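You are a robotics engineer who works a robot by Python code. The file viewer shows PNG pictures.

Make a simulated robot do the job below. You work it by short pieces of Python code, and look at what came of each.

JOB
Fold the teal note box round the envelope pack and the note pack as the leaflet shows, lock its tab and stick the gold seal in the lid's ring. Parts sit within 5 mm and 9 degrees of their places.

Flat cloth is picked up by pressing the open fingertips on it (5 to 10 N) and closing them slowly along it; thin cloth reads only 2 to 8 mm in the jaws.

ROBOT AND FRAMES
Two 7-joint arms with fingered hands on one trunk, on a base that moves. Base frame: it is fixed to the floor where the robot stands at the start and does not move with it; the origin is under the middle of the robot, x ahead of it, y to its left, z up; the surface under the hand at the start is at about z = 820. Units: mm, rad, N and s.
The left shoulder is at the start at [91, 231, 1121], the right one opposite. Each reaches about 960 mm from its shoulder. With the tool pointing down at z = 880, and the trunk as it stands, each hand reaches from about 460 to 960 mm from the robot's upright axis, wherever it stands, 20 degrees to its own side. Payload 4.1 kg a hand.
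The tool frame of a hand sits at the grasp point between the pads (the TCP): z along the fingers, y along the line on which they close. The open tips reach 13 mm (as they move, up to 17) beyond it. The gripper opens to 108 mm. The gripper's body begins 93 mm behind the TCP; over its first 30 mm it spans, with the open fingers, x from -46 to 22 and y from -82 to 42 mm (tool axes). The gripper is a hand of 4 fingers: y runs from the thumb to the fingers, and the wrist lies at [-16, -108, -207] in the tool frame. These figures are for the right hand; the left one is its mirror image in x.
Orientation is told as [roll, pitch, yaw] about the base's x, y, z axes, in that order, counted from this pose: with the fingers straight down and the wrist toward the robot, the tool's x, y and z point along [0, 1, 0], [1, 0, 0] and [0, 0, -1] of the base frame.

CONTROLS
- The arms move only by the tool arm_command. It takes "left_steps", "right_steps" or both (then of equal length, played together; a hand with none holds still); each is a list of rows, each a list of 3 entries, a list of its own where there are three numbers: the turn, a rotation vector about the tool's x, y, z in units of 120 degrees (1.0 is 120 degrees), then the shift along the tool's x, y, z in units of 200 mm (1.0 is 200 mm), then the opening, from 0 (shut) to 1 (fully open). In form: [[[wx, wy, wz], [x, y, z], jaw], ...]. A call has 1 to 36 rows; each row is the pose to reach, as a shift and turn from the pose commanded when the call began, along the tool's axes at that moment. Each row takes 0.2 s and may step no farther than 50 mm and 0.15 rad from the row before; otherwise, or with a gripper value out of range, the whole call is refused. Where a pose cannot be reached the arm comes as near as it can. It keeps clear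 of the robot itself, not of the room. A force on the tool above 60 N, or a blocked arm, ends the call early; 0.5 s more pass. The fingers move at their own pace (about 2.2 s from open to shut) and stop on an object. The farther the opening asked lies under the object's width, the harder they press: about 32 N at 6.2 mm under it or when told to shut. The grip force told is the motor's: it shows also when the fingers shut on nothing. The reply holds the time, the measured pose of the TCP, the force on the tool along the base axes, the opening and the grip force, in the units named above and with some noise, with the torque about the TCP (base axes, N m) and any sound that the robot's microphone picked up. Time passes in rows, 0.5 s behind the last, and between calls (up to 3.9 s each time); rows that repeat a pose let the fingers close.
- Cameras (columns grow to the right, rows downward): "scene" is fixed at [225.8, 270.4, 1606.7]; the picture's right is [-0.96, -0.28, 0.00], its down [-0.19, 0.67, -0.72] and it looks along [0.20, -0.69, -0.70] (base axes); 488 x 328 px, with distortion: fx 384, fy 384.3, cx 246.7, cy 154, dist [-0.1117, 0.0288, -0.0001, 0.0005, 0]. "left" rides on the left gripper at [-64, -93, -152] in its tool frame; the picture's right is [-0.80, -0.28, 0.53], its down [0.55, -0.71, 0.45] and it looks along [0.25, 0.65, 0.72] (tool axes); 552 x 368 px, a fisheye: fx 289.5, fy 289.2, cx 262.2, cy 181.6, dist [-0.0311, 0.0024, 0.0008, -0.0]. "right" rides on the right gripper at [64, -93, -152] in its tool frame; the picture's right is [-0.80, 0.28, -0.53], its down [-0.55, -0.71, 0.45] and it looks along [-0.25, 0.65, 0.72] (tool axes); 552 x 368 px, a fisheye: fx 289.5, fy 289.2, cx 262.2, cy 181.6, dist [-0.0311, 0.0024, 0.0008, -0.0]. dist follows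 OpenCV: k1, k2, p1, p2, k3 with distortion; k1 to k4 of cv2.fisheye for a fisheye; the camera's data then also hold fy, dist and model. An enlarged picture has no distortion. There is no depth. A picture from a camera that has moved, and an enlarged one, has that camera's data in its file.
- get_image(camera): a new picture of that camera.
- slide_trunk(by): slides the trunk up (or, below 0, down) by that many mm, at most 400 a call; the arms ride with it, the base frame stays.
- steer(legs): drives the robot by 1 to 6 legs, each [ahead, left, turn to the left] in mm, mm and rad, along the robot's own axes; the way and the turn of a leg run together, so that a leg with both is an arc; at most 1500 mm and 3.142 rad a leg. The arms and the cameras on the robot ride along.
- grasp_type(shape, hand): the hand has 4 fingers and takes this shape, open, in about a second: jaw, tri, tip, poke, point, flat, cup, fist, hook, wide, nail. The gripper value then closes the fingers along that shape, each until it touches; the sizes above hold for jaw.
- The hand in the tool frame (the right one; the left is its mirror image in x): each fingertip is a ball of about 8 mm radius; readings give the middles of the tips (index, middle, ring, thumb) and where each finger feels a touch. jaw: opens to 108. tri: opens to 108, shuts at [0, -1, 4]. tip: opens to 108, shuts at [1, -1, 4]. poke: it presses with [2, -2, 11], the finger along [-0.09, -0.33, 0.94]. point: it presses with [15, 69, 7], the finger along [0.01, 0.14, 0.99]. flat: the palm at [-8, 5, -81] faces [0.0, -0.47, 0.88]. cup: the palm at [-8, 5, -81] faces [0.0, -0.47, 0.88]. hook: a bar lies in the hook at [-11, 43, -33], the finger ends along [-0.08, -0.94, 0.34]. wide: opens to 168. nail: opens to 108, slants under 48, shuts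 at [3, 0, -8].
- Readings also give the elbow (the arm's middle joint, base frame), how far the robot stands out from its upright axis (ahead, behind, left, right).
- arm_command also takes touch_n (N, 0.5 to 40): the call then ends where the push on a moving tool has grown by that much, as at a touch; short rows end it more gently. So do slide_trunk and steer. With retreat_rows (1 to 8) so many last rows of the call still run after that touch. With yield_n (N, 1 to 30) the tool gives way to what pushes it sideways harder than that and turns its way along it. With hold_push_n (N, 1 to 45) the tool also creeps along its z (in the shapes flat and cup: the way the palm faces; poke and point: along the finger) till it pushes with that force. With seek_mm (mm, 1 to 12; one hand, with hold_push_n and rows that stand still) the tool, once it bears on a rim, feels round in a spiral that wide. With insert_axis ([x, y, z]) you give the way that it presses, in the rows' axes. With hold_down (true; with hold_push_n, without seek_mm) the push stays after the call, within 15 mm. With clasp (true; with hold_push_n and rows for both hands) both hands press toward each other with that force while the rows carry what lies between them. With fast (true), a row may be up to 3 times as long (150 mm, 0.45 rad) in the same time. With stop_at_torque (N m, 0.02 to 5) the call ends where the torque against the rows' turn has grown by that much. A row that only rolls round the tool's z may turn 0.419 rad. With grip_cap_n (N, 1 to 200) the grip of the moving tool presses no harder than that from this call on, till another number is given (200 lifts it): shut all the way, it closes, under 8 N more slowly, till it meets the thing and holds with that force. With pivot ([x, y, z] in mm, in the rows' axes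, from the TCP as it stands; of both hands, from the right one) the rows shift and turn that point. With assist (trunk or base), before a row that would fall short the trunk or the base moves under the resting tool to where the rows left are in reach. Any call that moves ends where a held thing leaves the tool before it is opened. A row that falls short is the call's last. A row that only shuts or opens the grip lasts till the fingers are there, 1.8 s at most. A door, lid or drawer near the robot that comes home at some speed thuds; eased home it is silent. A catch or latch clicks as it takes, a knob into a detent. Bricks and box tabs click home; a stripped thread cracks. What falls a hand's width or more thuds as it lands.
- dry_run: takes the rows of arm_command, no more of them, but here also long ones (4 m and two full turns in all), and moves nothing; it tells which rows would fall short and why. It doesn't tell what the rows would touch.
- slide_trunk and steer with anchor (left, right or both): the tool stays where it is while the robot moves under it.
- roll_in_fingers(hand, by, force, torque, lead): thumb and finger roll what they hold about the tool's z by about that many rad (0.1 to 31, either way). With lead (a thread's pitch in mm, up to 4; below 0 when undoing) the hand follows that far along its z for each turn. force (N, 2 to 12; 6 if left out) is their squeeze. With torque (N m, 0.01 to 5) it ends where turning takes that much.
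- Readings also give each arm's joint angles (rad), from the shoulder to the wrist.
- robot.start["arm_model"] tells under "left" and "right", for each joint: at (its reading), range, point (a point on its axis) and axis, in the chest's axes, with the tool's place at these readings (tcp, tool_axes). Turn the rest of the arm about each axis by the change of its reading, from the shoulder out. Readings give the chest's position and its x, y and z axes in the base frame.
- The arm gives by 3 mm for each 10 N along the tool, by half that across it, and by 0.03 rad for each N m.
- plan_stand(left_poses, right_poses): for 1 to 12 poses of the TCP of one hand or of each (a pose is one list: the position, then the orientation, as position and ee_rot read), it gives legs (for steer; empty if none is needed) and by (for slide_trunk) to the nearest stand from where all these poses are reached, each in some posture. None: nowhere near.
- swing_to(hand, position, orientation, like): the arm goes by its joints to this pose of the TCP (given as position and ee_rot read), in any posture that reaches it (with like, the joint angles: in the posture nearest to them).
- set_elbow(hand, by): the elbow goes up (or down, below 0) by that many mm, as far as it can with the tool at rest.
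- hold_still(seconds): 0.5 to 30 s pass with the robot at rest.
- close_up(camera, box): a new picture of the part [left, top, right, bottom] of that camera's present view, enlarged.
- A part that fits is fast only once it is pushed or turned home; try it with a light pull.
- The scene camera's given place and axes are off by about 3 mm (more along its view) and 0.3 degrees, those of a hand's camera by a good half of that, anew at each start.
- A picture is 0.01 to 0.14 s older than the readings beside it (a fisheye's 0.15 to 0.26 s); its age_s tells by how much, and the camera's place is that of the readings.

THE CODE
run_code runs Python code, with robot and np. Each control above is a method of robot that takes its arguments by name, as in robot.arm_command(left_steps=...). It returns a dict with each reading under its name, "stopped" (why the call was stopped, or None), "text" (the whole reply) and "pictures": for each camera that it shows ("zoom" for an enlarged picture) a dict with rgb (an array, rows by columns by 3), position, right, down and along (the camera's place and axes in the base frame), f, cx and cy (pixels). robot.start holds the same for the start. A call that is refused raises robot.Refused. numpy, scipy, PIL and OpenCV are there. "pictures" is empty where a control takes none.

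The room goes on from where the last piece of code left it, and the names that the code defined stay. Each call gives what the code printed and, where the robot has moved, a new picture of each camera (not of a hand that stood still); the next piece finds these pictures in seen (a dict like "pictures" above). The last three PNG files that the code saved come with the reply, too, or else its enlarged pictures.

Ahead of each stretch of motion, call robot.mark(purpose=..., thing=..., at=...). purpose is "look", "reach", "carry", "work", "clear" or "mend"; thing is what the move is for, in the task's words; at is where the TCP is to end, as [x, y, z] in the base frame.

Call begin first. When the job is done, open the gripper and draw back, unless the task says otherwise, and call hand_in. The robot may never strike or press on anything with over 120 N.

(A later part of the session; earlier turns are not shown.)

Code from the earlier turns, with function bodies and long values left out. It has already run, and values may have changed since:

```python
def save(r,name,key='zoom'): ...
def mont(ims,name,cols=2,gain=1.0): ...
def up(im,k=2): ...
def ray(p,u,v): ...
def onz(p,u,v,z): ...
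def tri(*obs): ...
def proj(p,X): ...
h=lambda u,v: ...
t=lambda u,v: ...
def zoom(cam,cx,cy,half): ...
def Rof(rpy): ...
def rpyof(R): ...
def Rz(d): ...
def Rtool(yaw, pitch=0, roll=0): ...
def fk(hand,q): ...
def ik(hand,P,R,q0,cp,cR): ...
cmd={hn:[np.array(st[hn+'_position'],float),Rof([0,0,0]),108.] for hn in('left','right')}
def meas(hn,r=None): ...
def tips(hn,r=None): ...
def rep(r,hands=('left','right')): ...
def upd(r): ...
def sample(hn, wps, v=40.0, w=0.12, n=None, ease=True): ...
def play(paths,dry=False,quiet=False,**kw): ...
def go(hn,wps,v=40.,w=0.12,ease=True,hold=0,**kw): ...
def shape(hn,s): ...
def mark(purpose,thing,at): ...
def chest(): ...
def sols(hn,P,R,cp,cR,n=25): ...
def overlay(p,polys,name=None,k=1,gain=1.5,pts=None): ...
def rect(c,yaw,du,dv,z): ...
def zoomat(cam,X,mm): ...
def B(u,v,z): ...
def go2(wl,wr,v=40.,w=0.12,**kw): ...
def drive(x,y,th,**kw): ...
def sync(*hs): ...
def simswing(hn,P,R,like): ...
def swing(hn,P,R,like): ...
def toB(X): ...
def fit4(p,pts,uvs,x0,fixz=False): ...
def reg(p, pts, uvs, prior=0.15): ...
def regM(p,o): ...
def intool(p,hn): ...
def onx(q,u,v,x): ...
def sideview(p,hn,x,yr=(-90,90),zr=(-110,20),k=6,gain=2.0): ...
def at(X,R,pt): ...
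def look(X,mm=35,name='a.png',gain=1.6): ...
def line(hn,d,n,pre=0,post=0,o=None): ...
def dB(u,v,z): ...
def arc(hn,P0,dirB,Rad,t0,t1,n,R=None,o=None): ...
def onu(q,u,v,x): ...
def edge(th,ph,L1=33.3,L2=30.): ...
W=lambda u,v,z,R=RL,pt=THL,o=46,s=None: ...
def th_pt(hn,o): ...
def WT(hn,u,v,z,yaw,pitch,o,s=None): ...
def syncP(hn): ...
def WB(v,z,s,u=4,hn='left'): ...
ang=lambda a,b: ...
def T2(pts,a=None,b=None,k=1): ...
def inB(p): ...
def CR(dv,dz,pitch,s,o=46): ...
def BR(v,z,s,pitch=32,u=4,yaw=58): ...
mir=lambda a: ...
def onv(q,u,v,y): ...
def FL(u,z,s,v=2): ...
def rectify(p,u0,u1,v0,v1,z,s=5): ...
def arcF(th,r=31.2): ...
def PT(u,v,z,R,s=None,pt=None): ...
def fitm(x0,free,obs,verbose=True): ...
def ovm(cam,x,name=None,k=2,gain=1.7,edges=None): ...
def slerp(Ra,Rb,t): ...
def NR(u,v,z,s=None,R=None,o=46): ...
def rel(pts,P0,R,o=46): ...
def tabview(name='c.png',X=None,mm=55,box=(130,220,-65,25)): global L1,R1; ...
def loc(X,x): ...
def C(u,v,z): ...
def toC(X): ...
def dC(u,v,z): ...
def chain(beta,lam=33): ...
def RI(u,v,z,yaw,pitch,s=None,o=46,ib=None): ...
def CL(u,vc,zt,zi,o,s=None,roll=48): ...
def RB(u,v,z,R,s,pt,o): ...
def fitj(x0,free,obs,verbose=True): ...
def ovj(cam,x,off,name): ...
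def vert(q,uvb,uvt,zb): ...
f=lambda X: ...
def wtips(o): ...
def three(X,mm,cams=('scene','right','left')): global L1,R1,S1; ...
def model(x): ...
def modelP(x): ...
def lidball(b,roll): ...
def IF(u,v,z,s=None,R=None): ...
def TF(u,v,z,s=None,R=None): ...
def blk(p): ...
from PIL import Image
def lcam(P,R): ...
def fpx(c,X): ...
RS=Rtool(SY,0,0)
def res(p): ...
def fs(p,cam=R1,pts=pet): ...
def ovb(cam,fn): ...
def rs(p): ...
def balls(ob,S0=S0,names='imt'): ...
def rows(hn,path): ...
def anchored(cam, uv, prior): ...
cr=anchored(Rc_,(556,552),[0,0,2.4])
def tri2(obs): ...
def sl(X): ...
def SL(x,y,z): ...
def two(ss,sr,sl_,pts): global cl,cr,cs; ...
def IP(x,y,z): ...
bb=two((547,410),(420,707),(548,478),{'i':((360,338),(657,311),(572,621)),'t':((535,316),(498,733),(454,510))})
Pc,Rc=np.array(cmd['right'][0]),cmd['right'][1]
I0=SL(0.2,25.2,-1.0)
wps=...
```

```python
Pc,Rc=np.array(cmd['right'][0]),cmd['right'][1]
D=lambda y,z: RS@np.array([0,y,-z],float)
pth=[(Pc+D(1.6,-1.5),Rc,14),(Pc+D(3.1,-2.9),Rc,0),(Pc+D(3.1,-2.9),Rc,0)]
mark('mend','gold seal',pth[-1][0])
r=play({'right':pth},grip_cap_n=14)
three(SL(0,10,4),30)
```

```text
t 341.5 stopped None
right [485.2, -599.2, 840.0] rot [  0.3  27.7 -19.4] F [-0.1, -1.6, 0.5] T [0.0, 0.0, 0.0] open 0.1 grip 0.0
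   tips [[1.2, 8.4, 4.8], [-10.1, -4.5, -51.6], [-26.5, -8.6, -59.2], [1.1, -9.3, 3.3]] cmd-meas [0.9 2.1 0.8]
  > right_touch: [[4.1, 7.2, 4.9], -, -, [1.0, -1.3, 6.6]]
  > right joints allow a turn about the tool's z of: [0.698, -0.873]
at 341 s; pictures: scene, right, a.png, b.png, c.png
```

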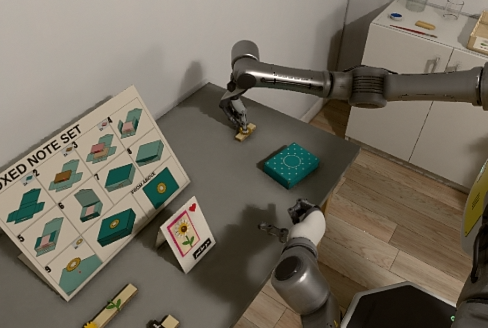

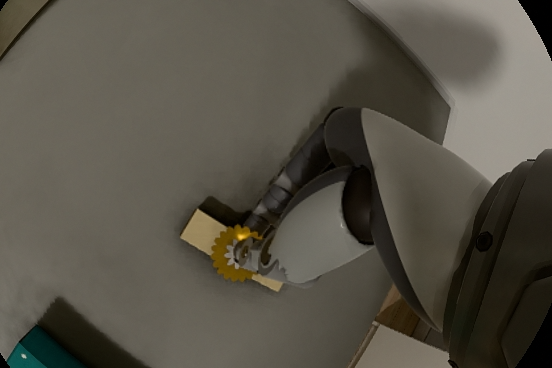

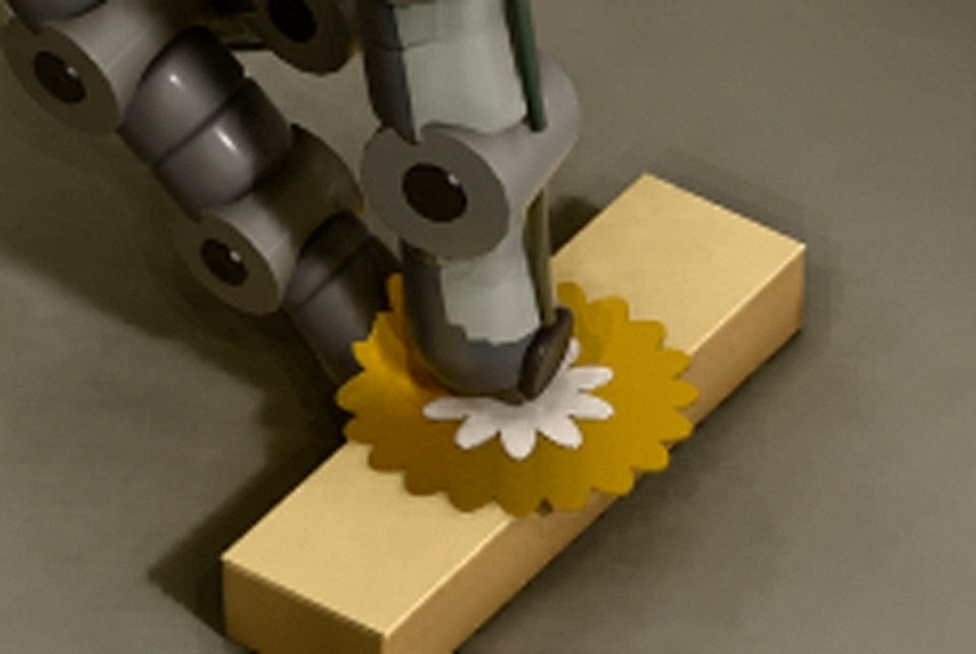

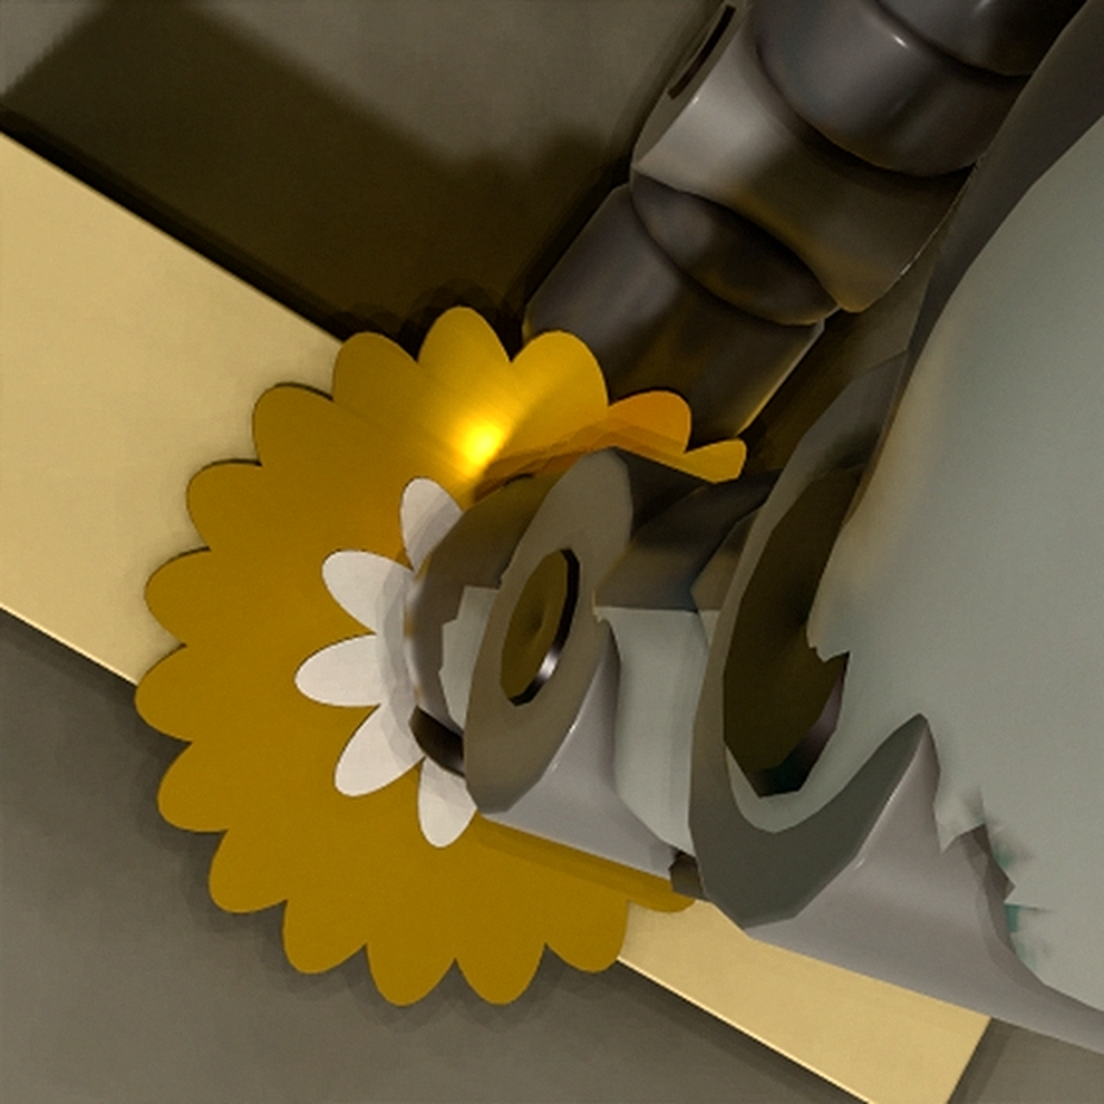

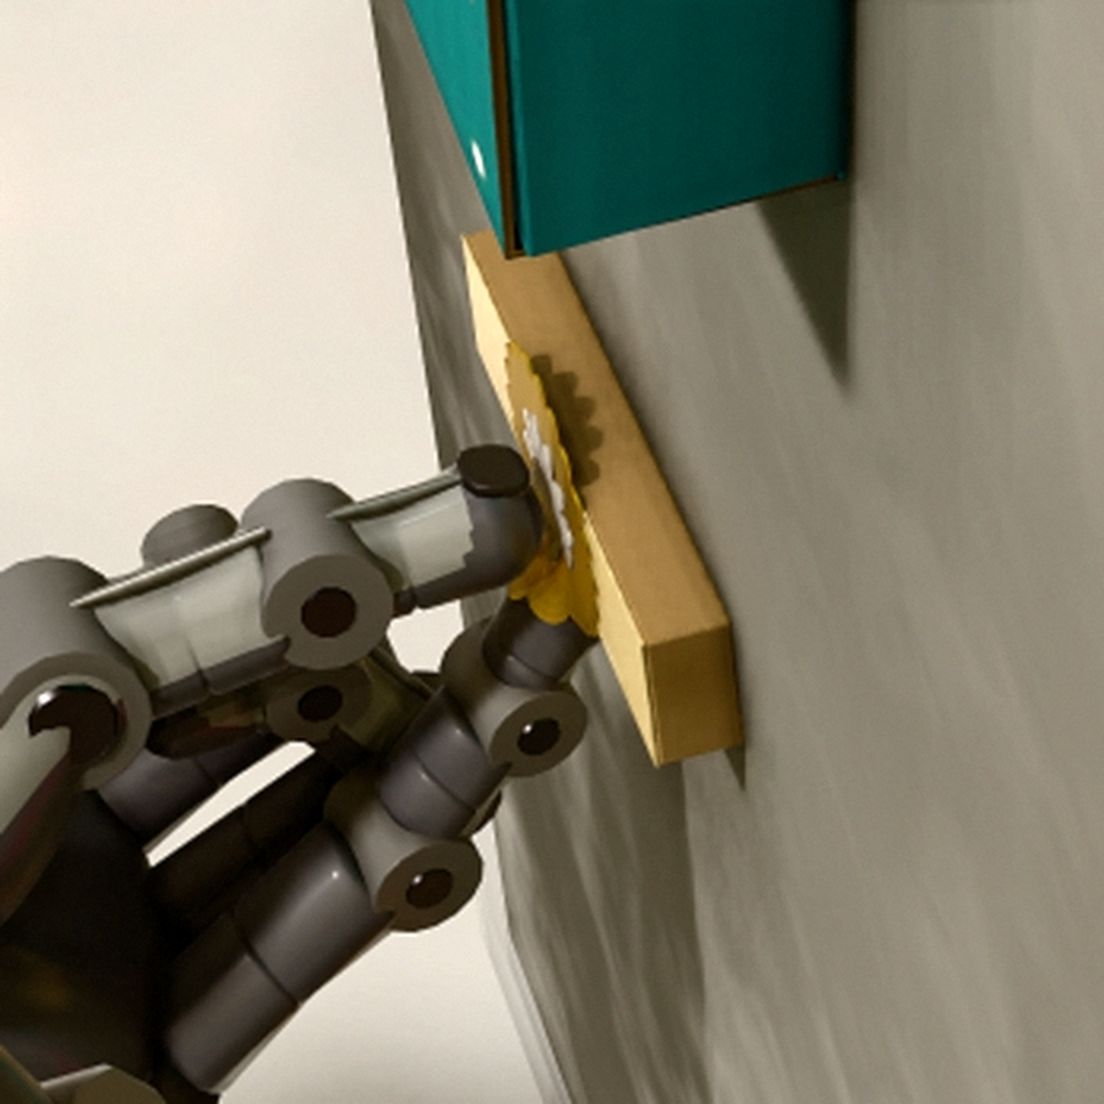

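```python
r=upd(robot.hold_still(seconds=0.6)); rep(r,('right',))
three(SL(0,10,4),30)
```

```text
t 342.1 stopped None
right [484.9, -599.6, 839.7] rot [  0.2  27.7 -19.5] F [-0.6, -2.2, 0.1] T [-0.01, 0.01, -0.04] open 0.1 grip 7.3
   tips [[1.8, 5.3, 4.5], [-10.0, -4.3, -54.7], [-26.8, -7.7, -62.6], [0.9, -6.3, 3.3]] cmd-meas [1.2 2.5 1.1]
  > left_mean force: [-0.03, -0.27, 0.27]
  > right_mean force: [0.12, -1.18, 0.29]
  > right_touch: [[3.3, 1.8, 4.5], -, -, [0.7, -1.1, 4.8]]
at 342 s; pictures: scene, a.png, b.png, c.png
```

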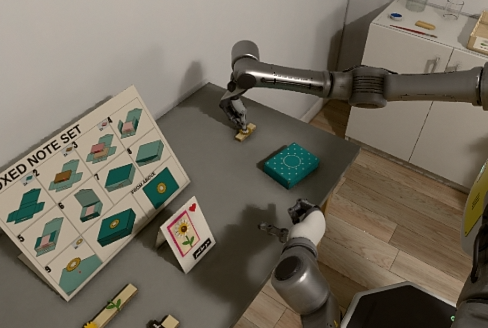

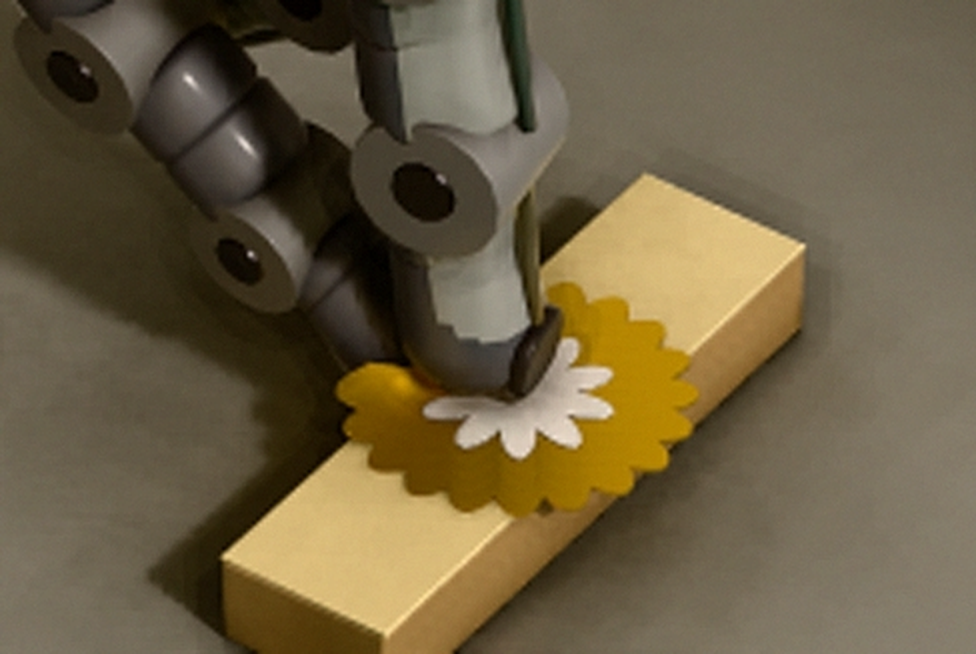

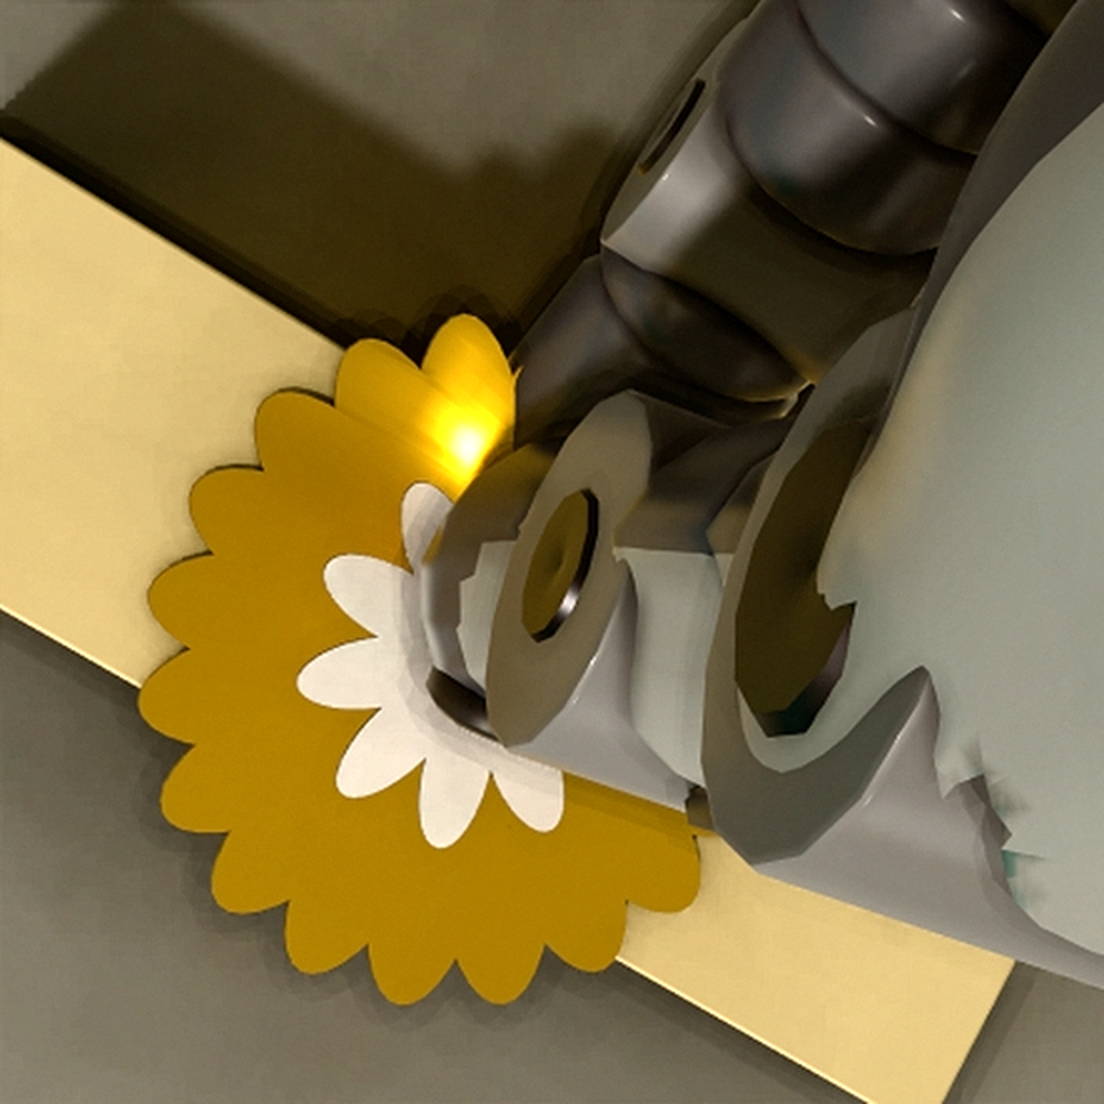

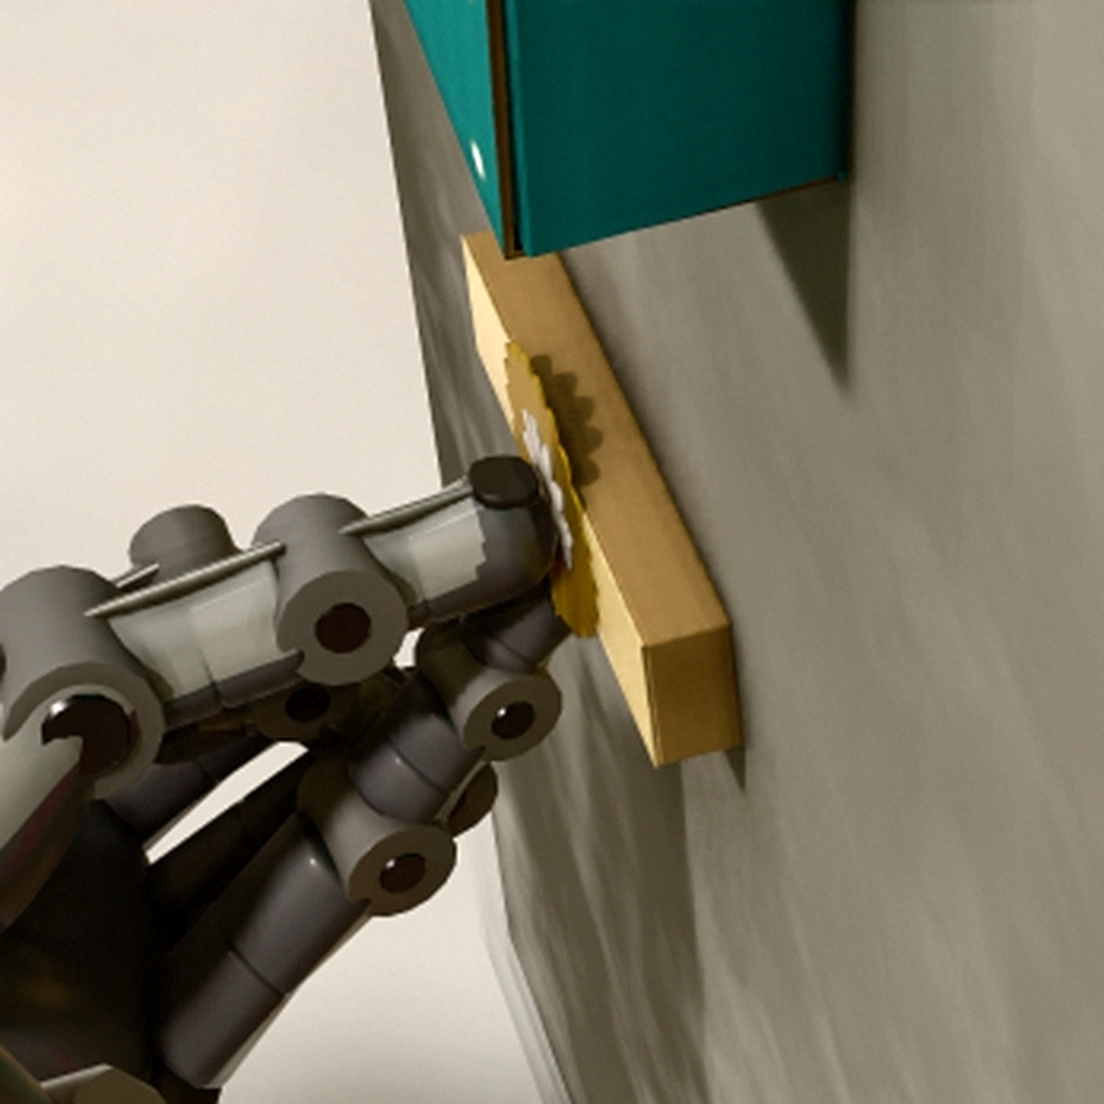

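```python
Pc,Rc=np.array(cmd['right'][0]),cmd['right'][1]
pth=[(Pc+D(-0.3,2),Rc,0),(Pc+D(-0.8,4),Rc,0),(Pc+D(-1.5,6.5),Rc,0)]
mark('work','gold seal',pth[-1][0])
r=play({'right':pth})
three(SL(0,10,6),30)
```

```text
t 343.2 stopped None
right [484.0, -598.3, 844.0] rot [  0.2  27.6 -19.5] F [0.0, -1.6, -7.7] T [-0.06, -0.09, 0.01] open 0.1 grip 14.3
   tips [[0.7, 6.5, 5.1], [-9.8, -3.3, -63.3], [-26.4, -4.4, -71.0], [1.8, -4.3, 1.5]] cmd-meas [0.7 1.7 3.3]
  > right_touch: [[0.2, 3.1, 6.1], -, -, [2.1, 0.9, 1.7]]
  > right joints allow a turn about the tool's z of: [0.698, -0.873]
at 343 s; pictures: scene, right, a.png, b.png, c.png
```

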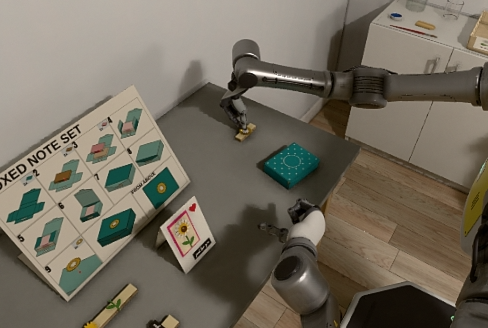

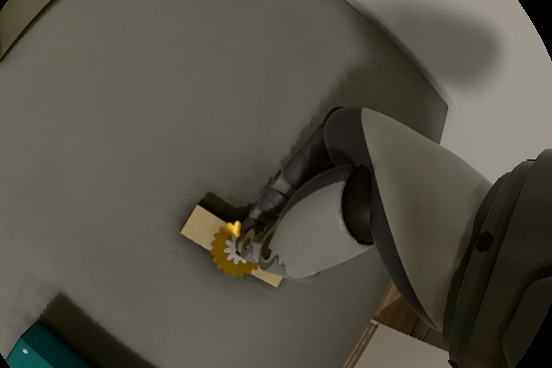

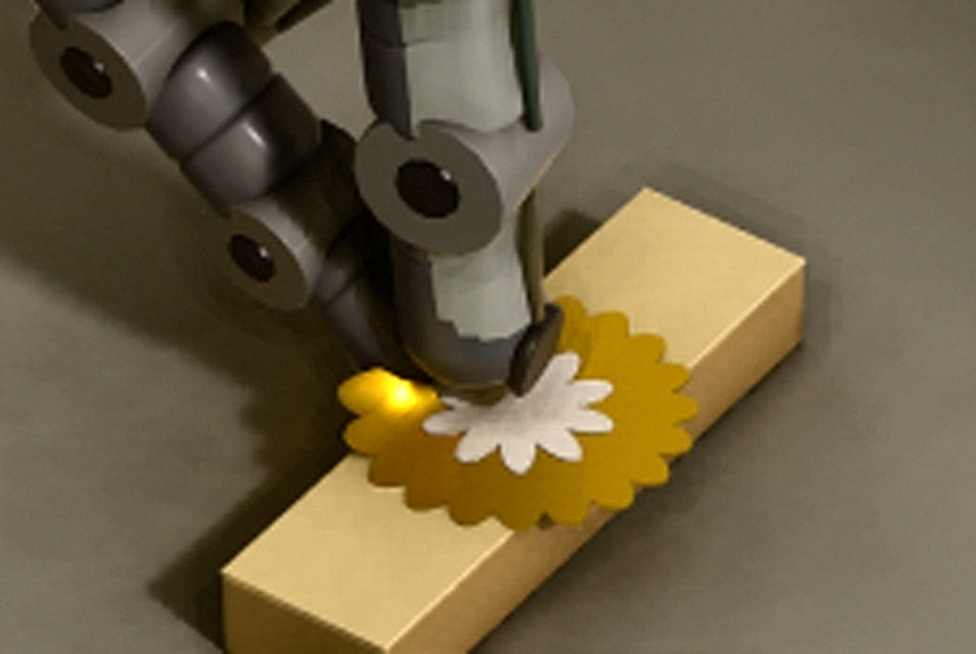

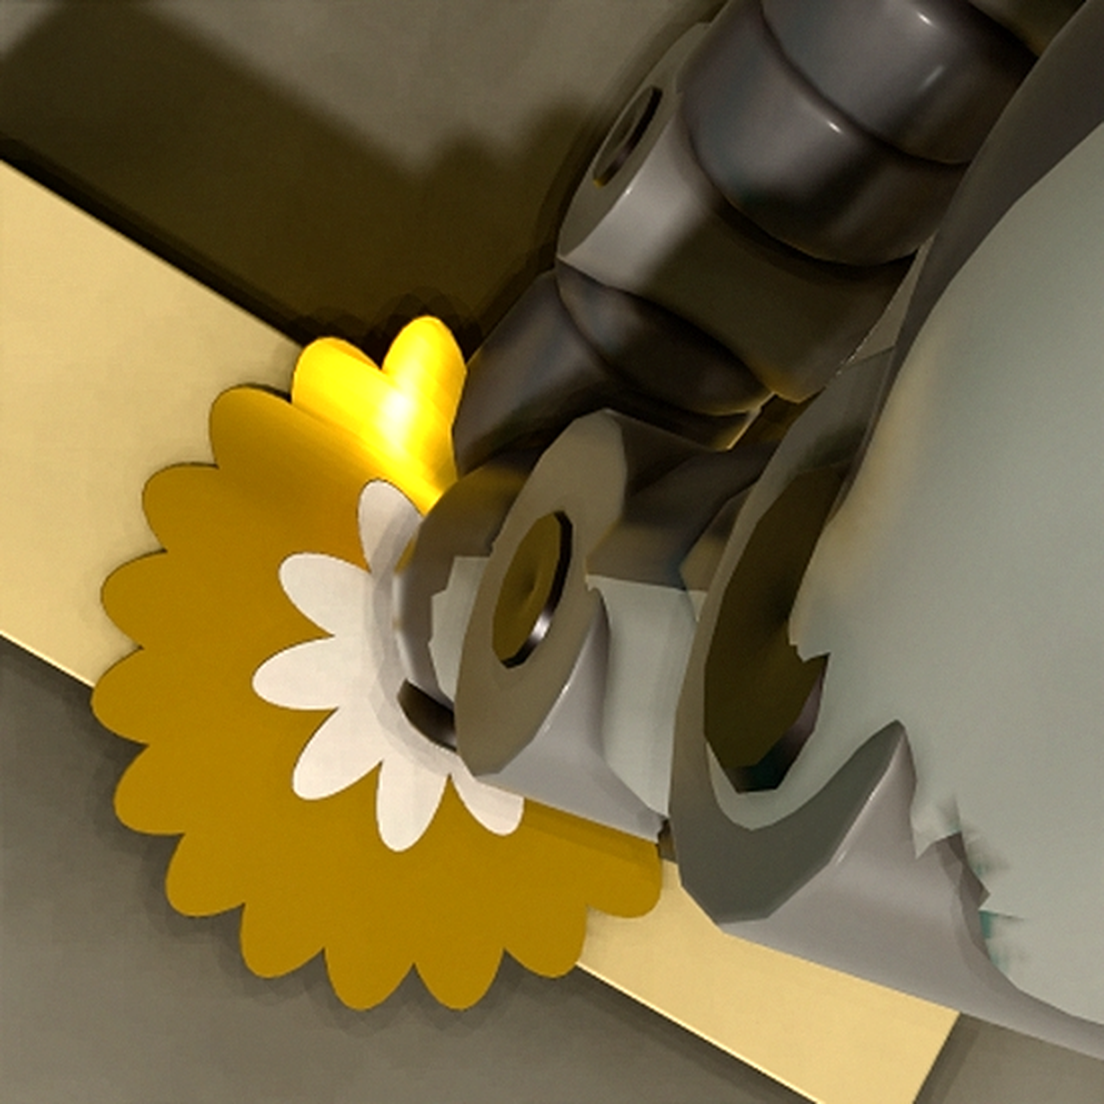

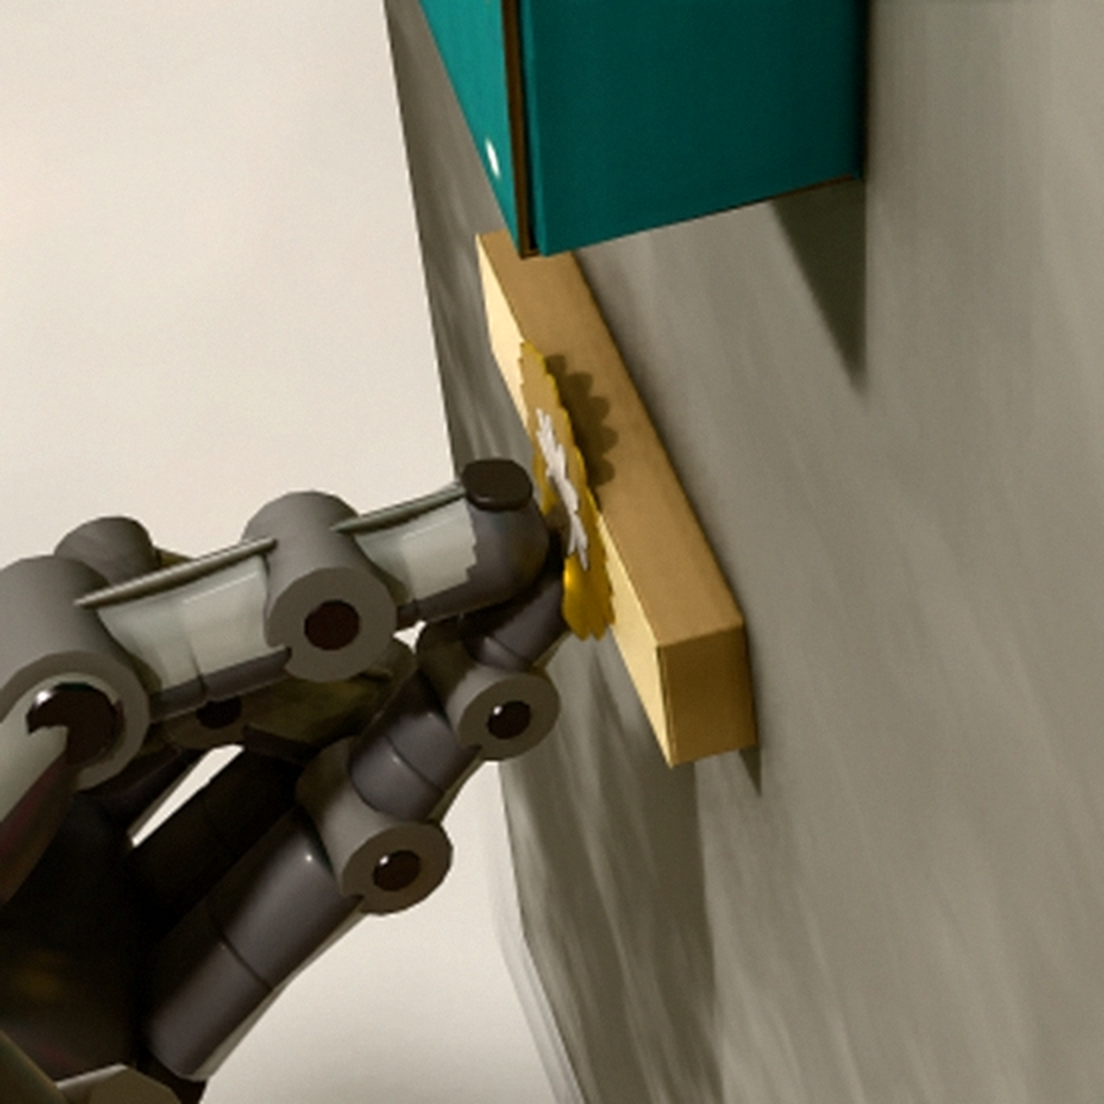

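```python
Pc,Rc=np.array(cmd['right'][0]),cmd['right'][1]
pth=[(Pc+D(-0.8,1.5),Rc,0),(Pc+D(-1.6,3),Rc,0),(Pc+D(-2.4,4.5),Rc,0)]
mark('work','gold seal',pth[-1][0])
r=play({'right':pth})
print([l for l in r['text'].split('\n') if 'heard' in l])
three(SL(0,8,8),30)
```

```text
t 344.3 stopped None
right [480.9, -598.0, 848.1] rot [  0.3  27.7 -19.4] F [0.6, -0.5, -12.1] T [0.0, 0.0, 0.03] open 0.1 grip 13.8
   tips [[1.4, 8.0, 4.9], [-9.8, -3.3, -63.3], [-26.4, -4.4, -71.0], [2.1, -3.6, 1.8]] cmd-meas [1.5 2.2 3.7]
  > right_touch: [[0.8, 4.6, 5.7], -, -, [2.1, 2.2, 1.1]]
  > right joints allow a turn about the tool's z of: [0.698, -0.873]
[]
at 344 s; pictures: scene, right, a.png, b.png, c.png
```

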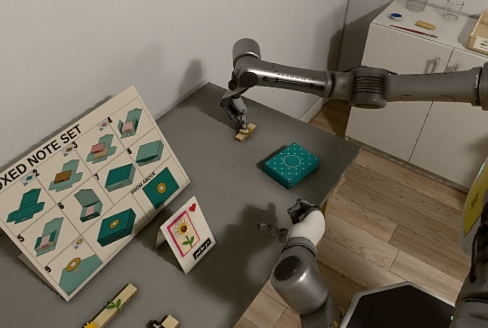

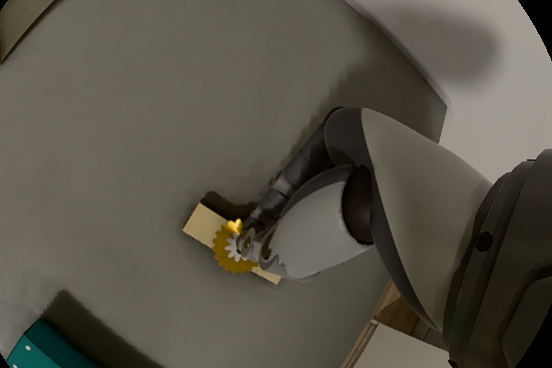

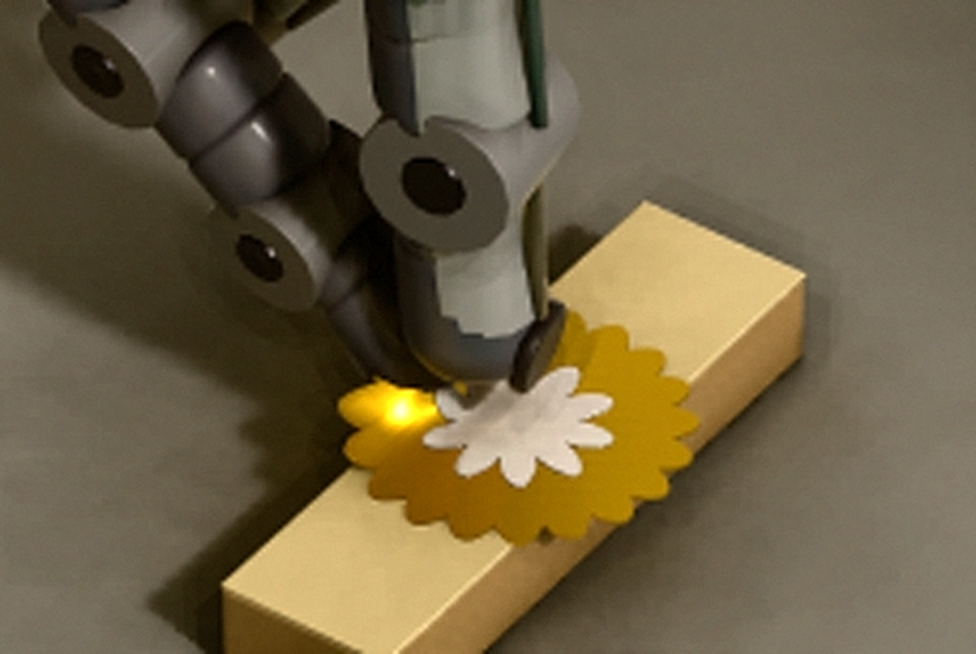

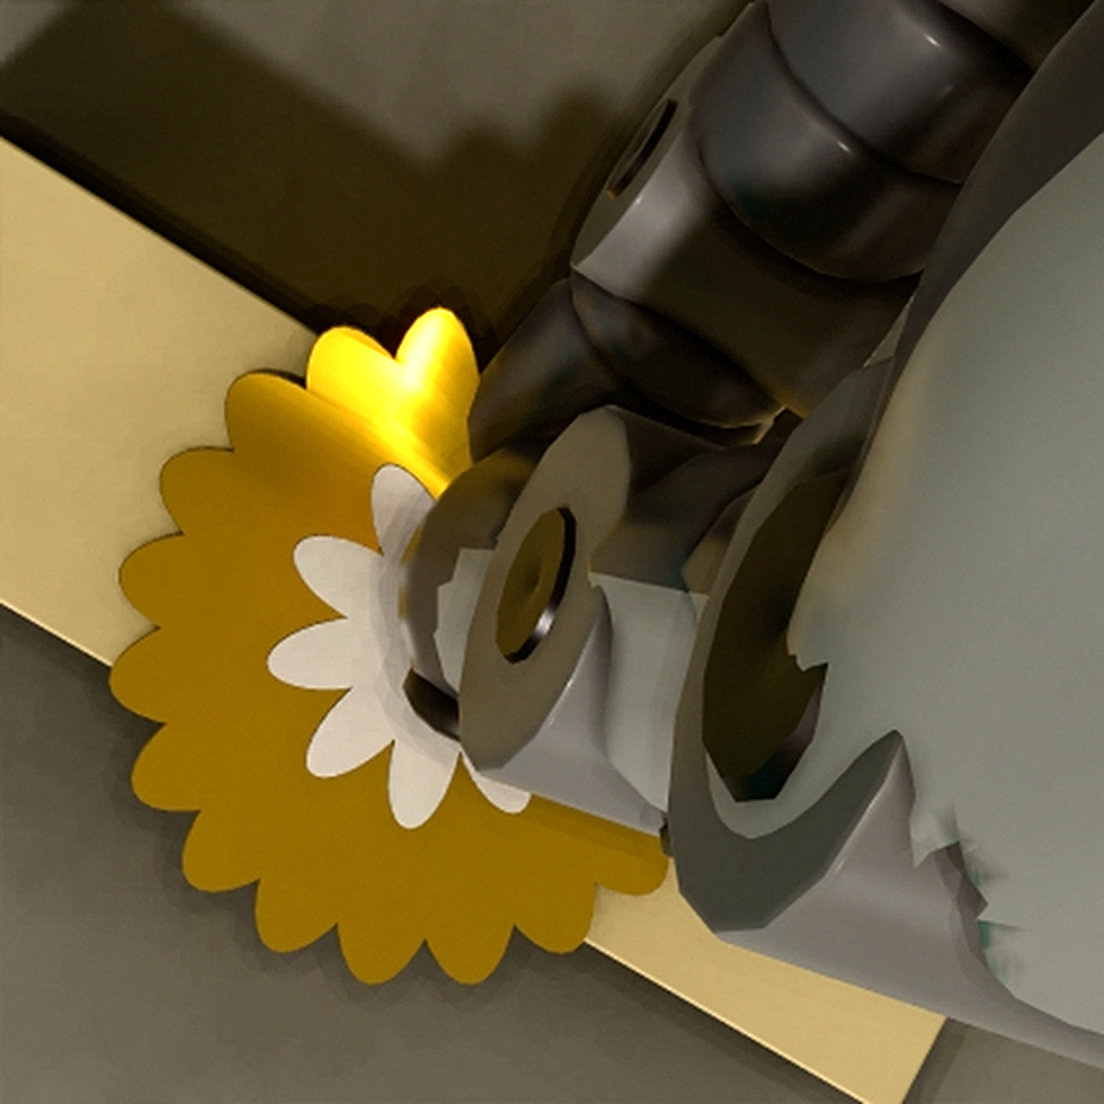

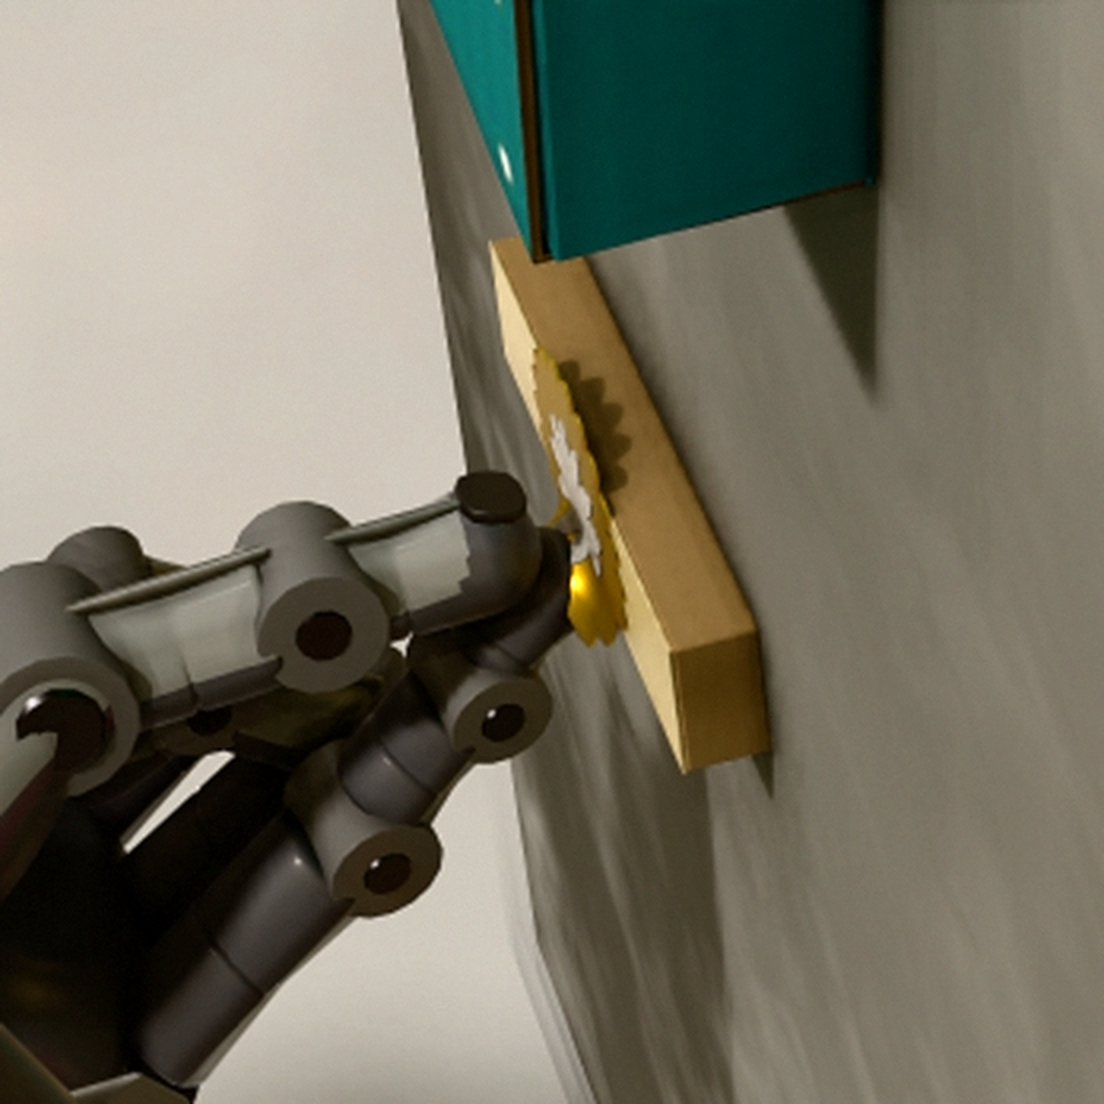

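```python
Pc,Rc=np.array(cmd['right'][0]),cmd['right'][1]
pth=[(Pc+D(-1.2,1.5),Rc,0),(Pc+D(-2.4,3),Rc,0),(Pc+D(-3.6,4.5),Rc,0)]
mark('work','gold seal',pth[-1][0])
r=play({'right':pth},touch_n=14)
print([l for l in r['text'].split('\n') if 'heard' in l])
three(SL(0,8,8),30)
```

```text
t 345.4 stopped None
right [479.0, -596.3, 853.3] rot [  0.4  27.6 -19.4] F [0.6, -1.3, -5.4] T [-0.02, 0.01, -0.02] open 0.1 grip 4.7
   tips [[1.4, 8.0, 4.9], [-9.6, -2.7, -61.9], [-26.8, -5.3, -70.2], [2.5, 0.1, 0.6]] cmd-meas [0.1 1.8 3. ]
  > right joints allow a turn about the tool's z of: [0.698, -0.873]
[]
at 345 s; pictures: scene, right, a.png, b.png, c.png
```

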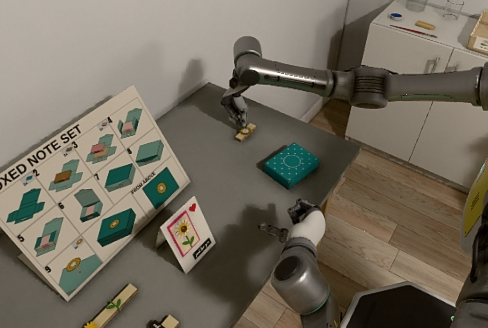

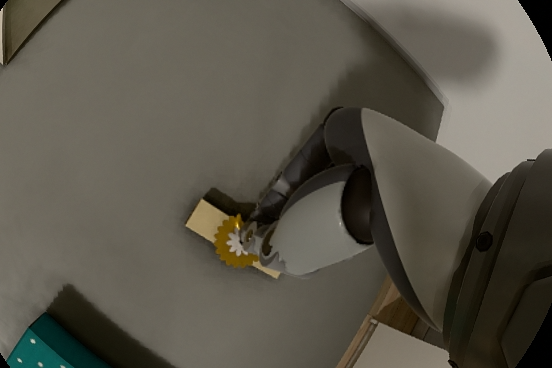

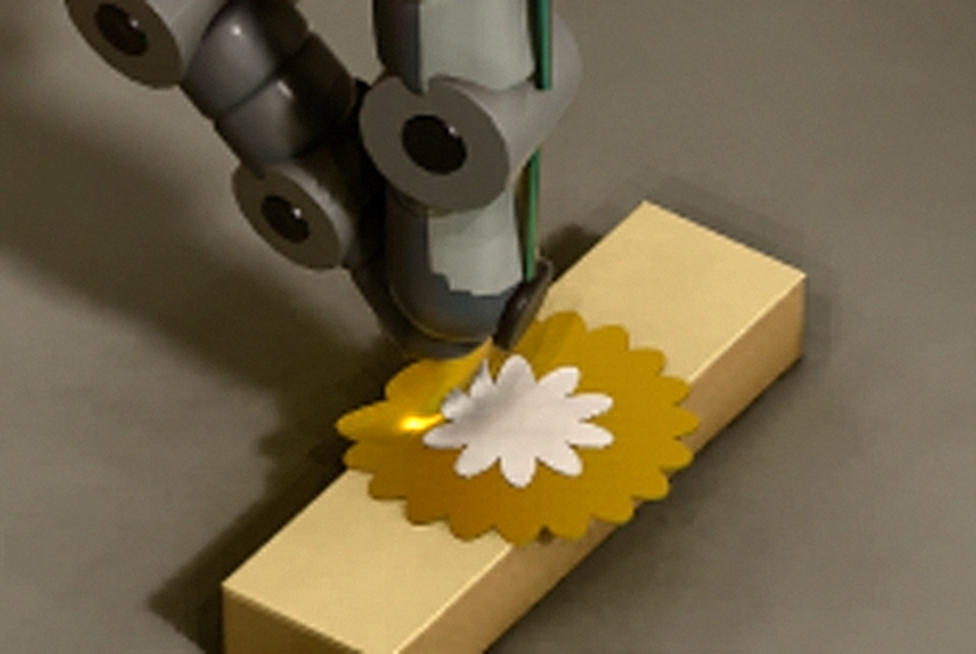

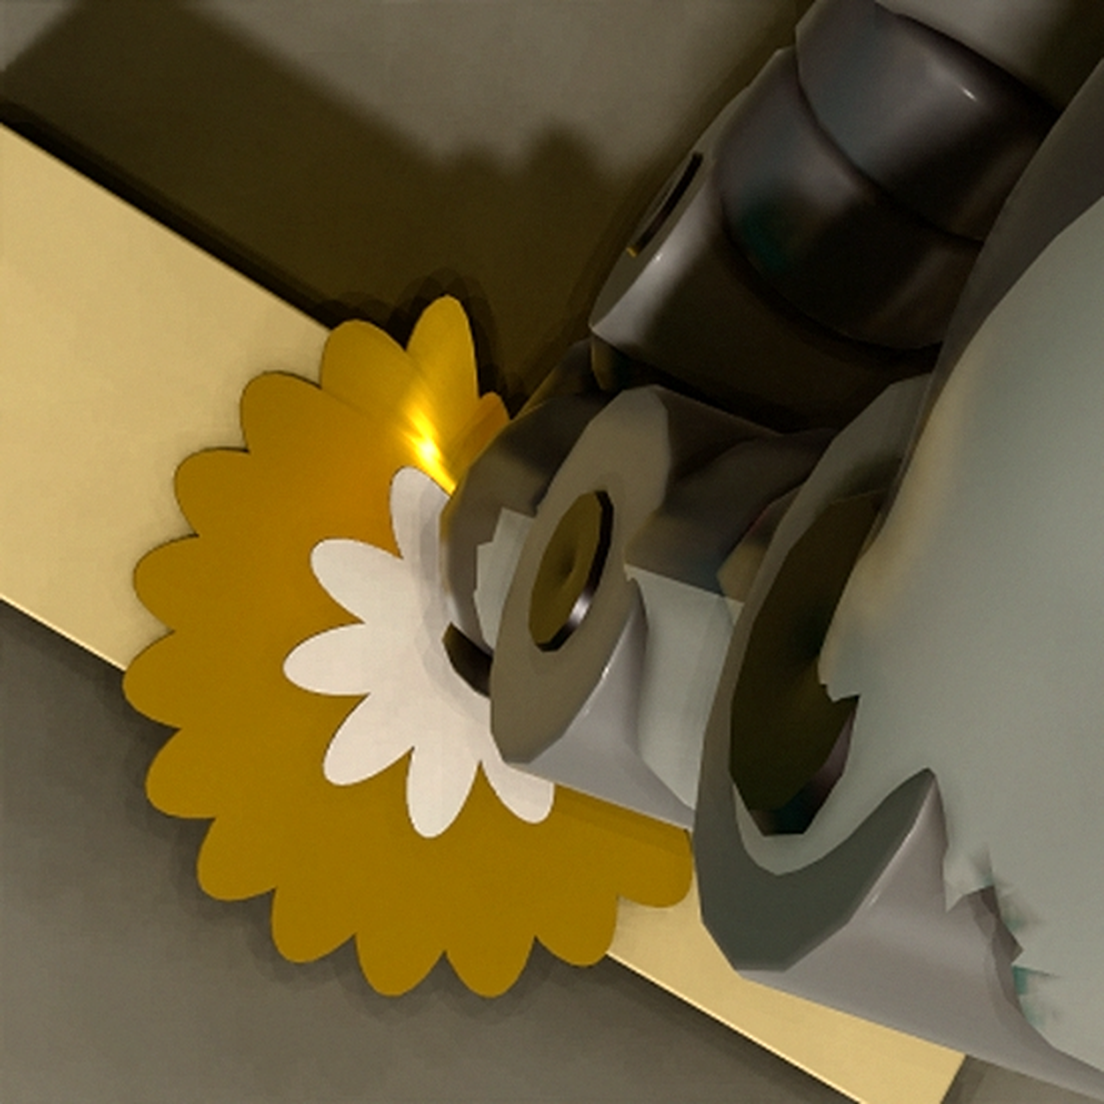

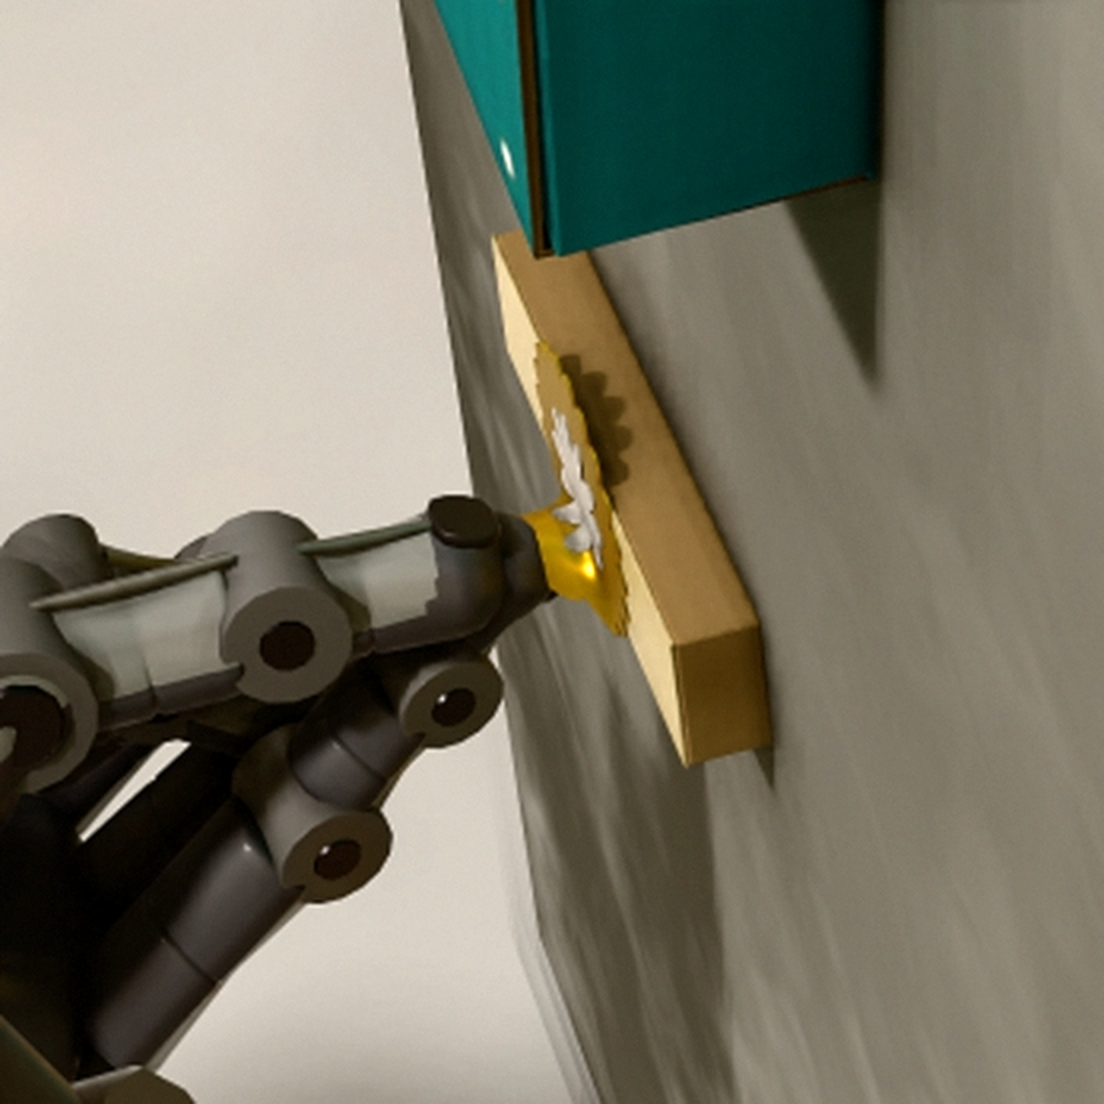

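```python
def sv(cam,box,fn,k=2):
    z=robot.close_up(camera=cam,box=box)['pictures']['zoom']
    Image.fromarray(z['rgb']).resize((z['rgb'].shape[1]*k,z['rgb'].shape[0]*k),Image.LANCZOS).save(fn); return z
sv('scene',[30,232,130,299],'a.png')
sv('scene',[60,262,200,328],'b.png')
sv('right',[180,195,240,255],'c.png')
```

```text
at 345 s; pictures: a.png, b.png, c.png
```

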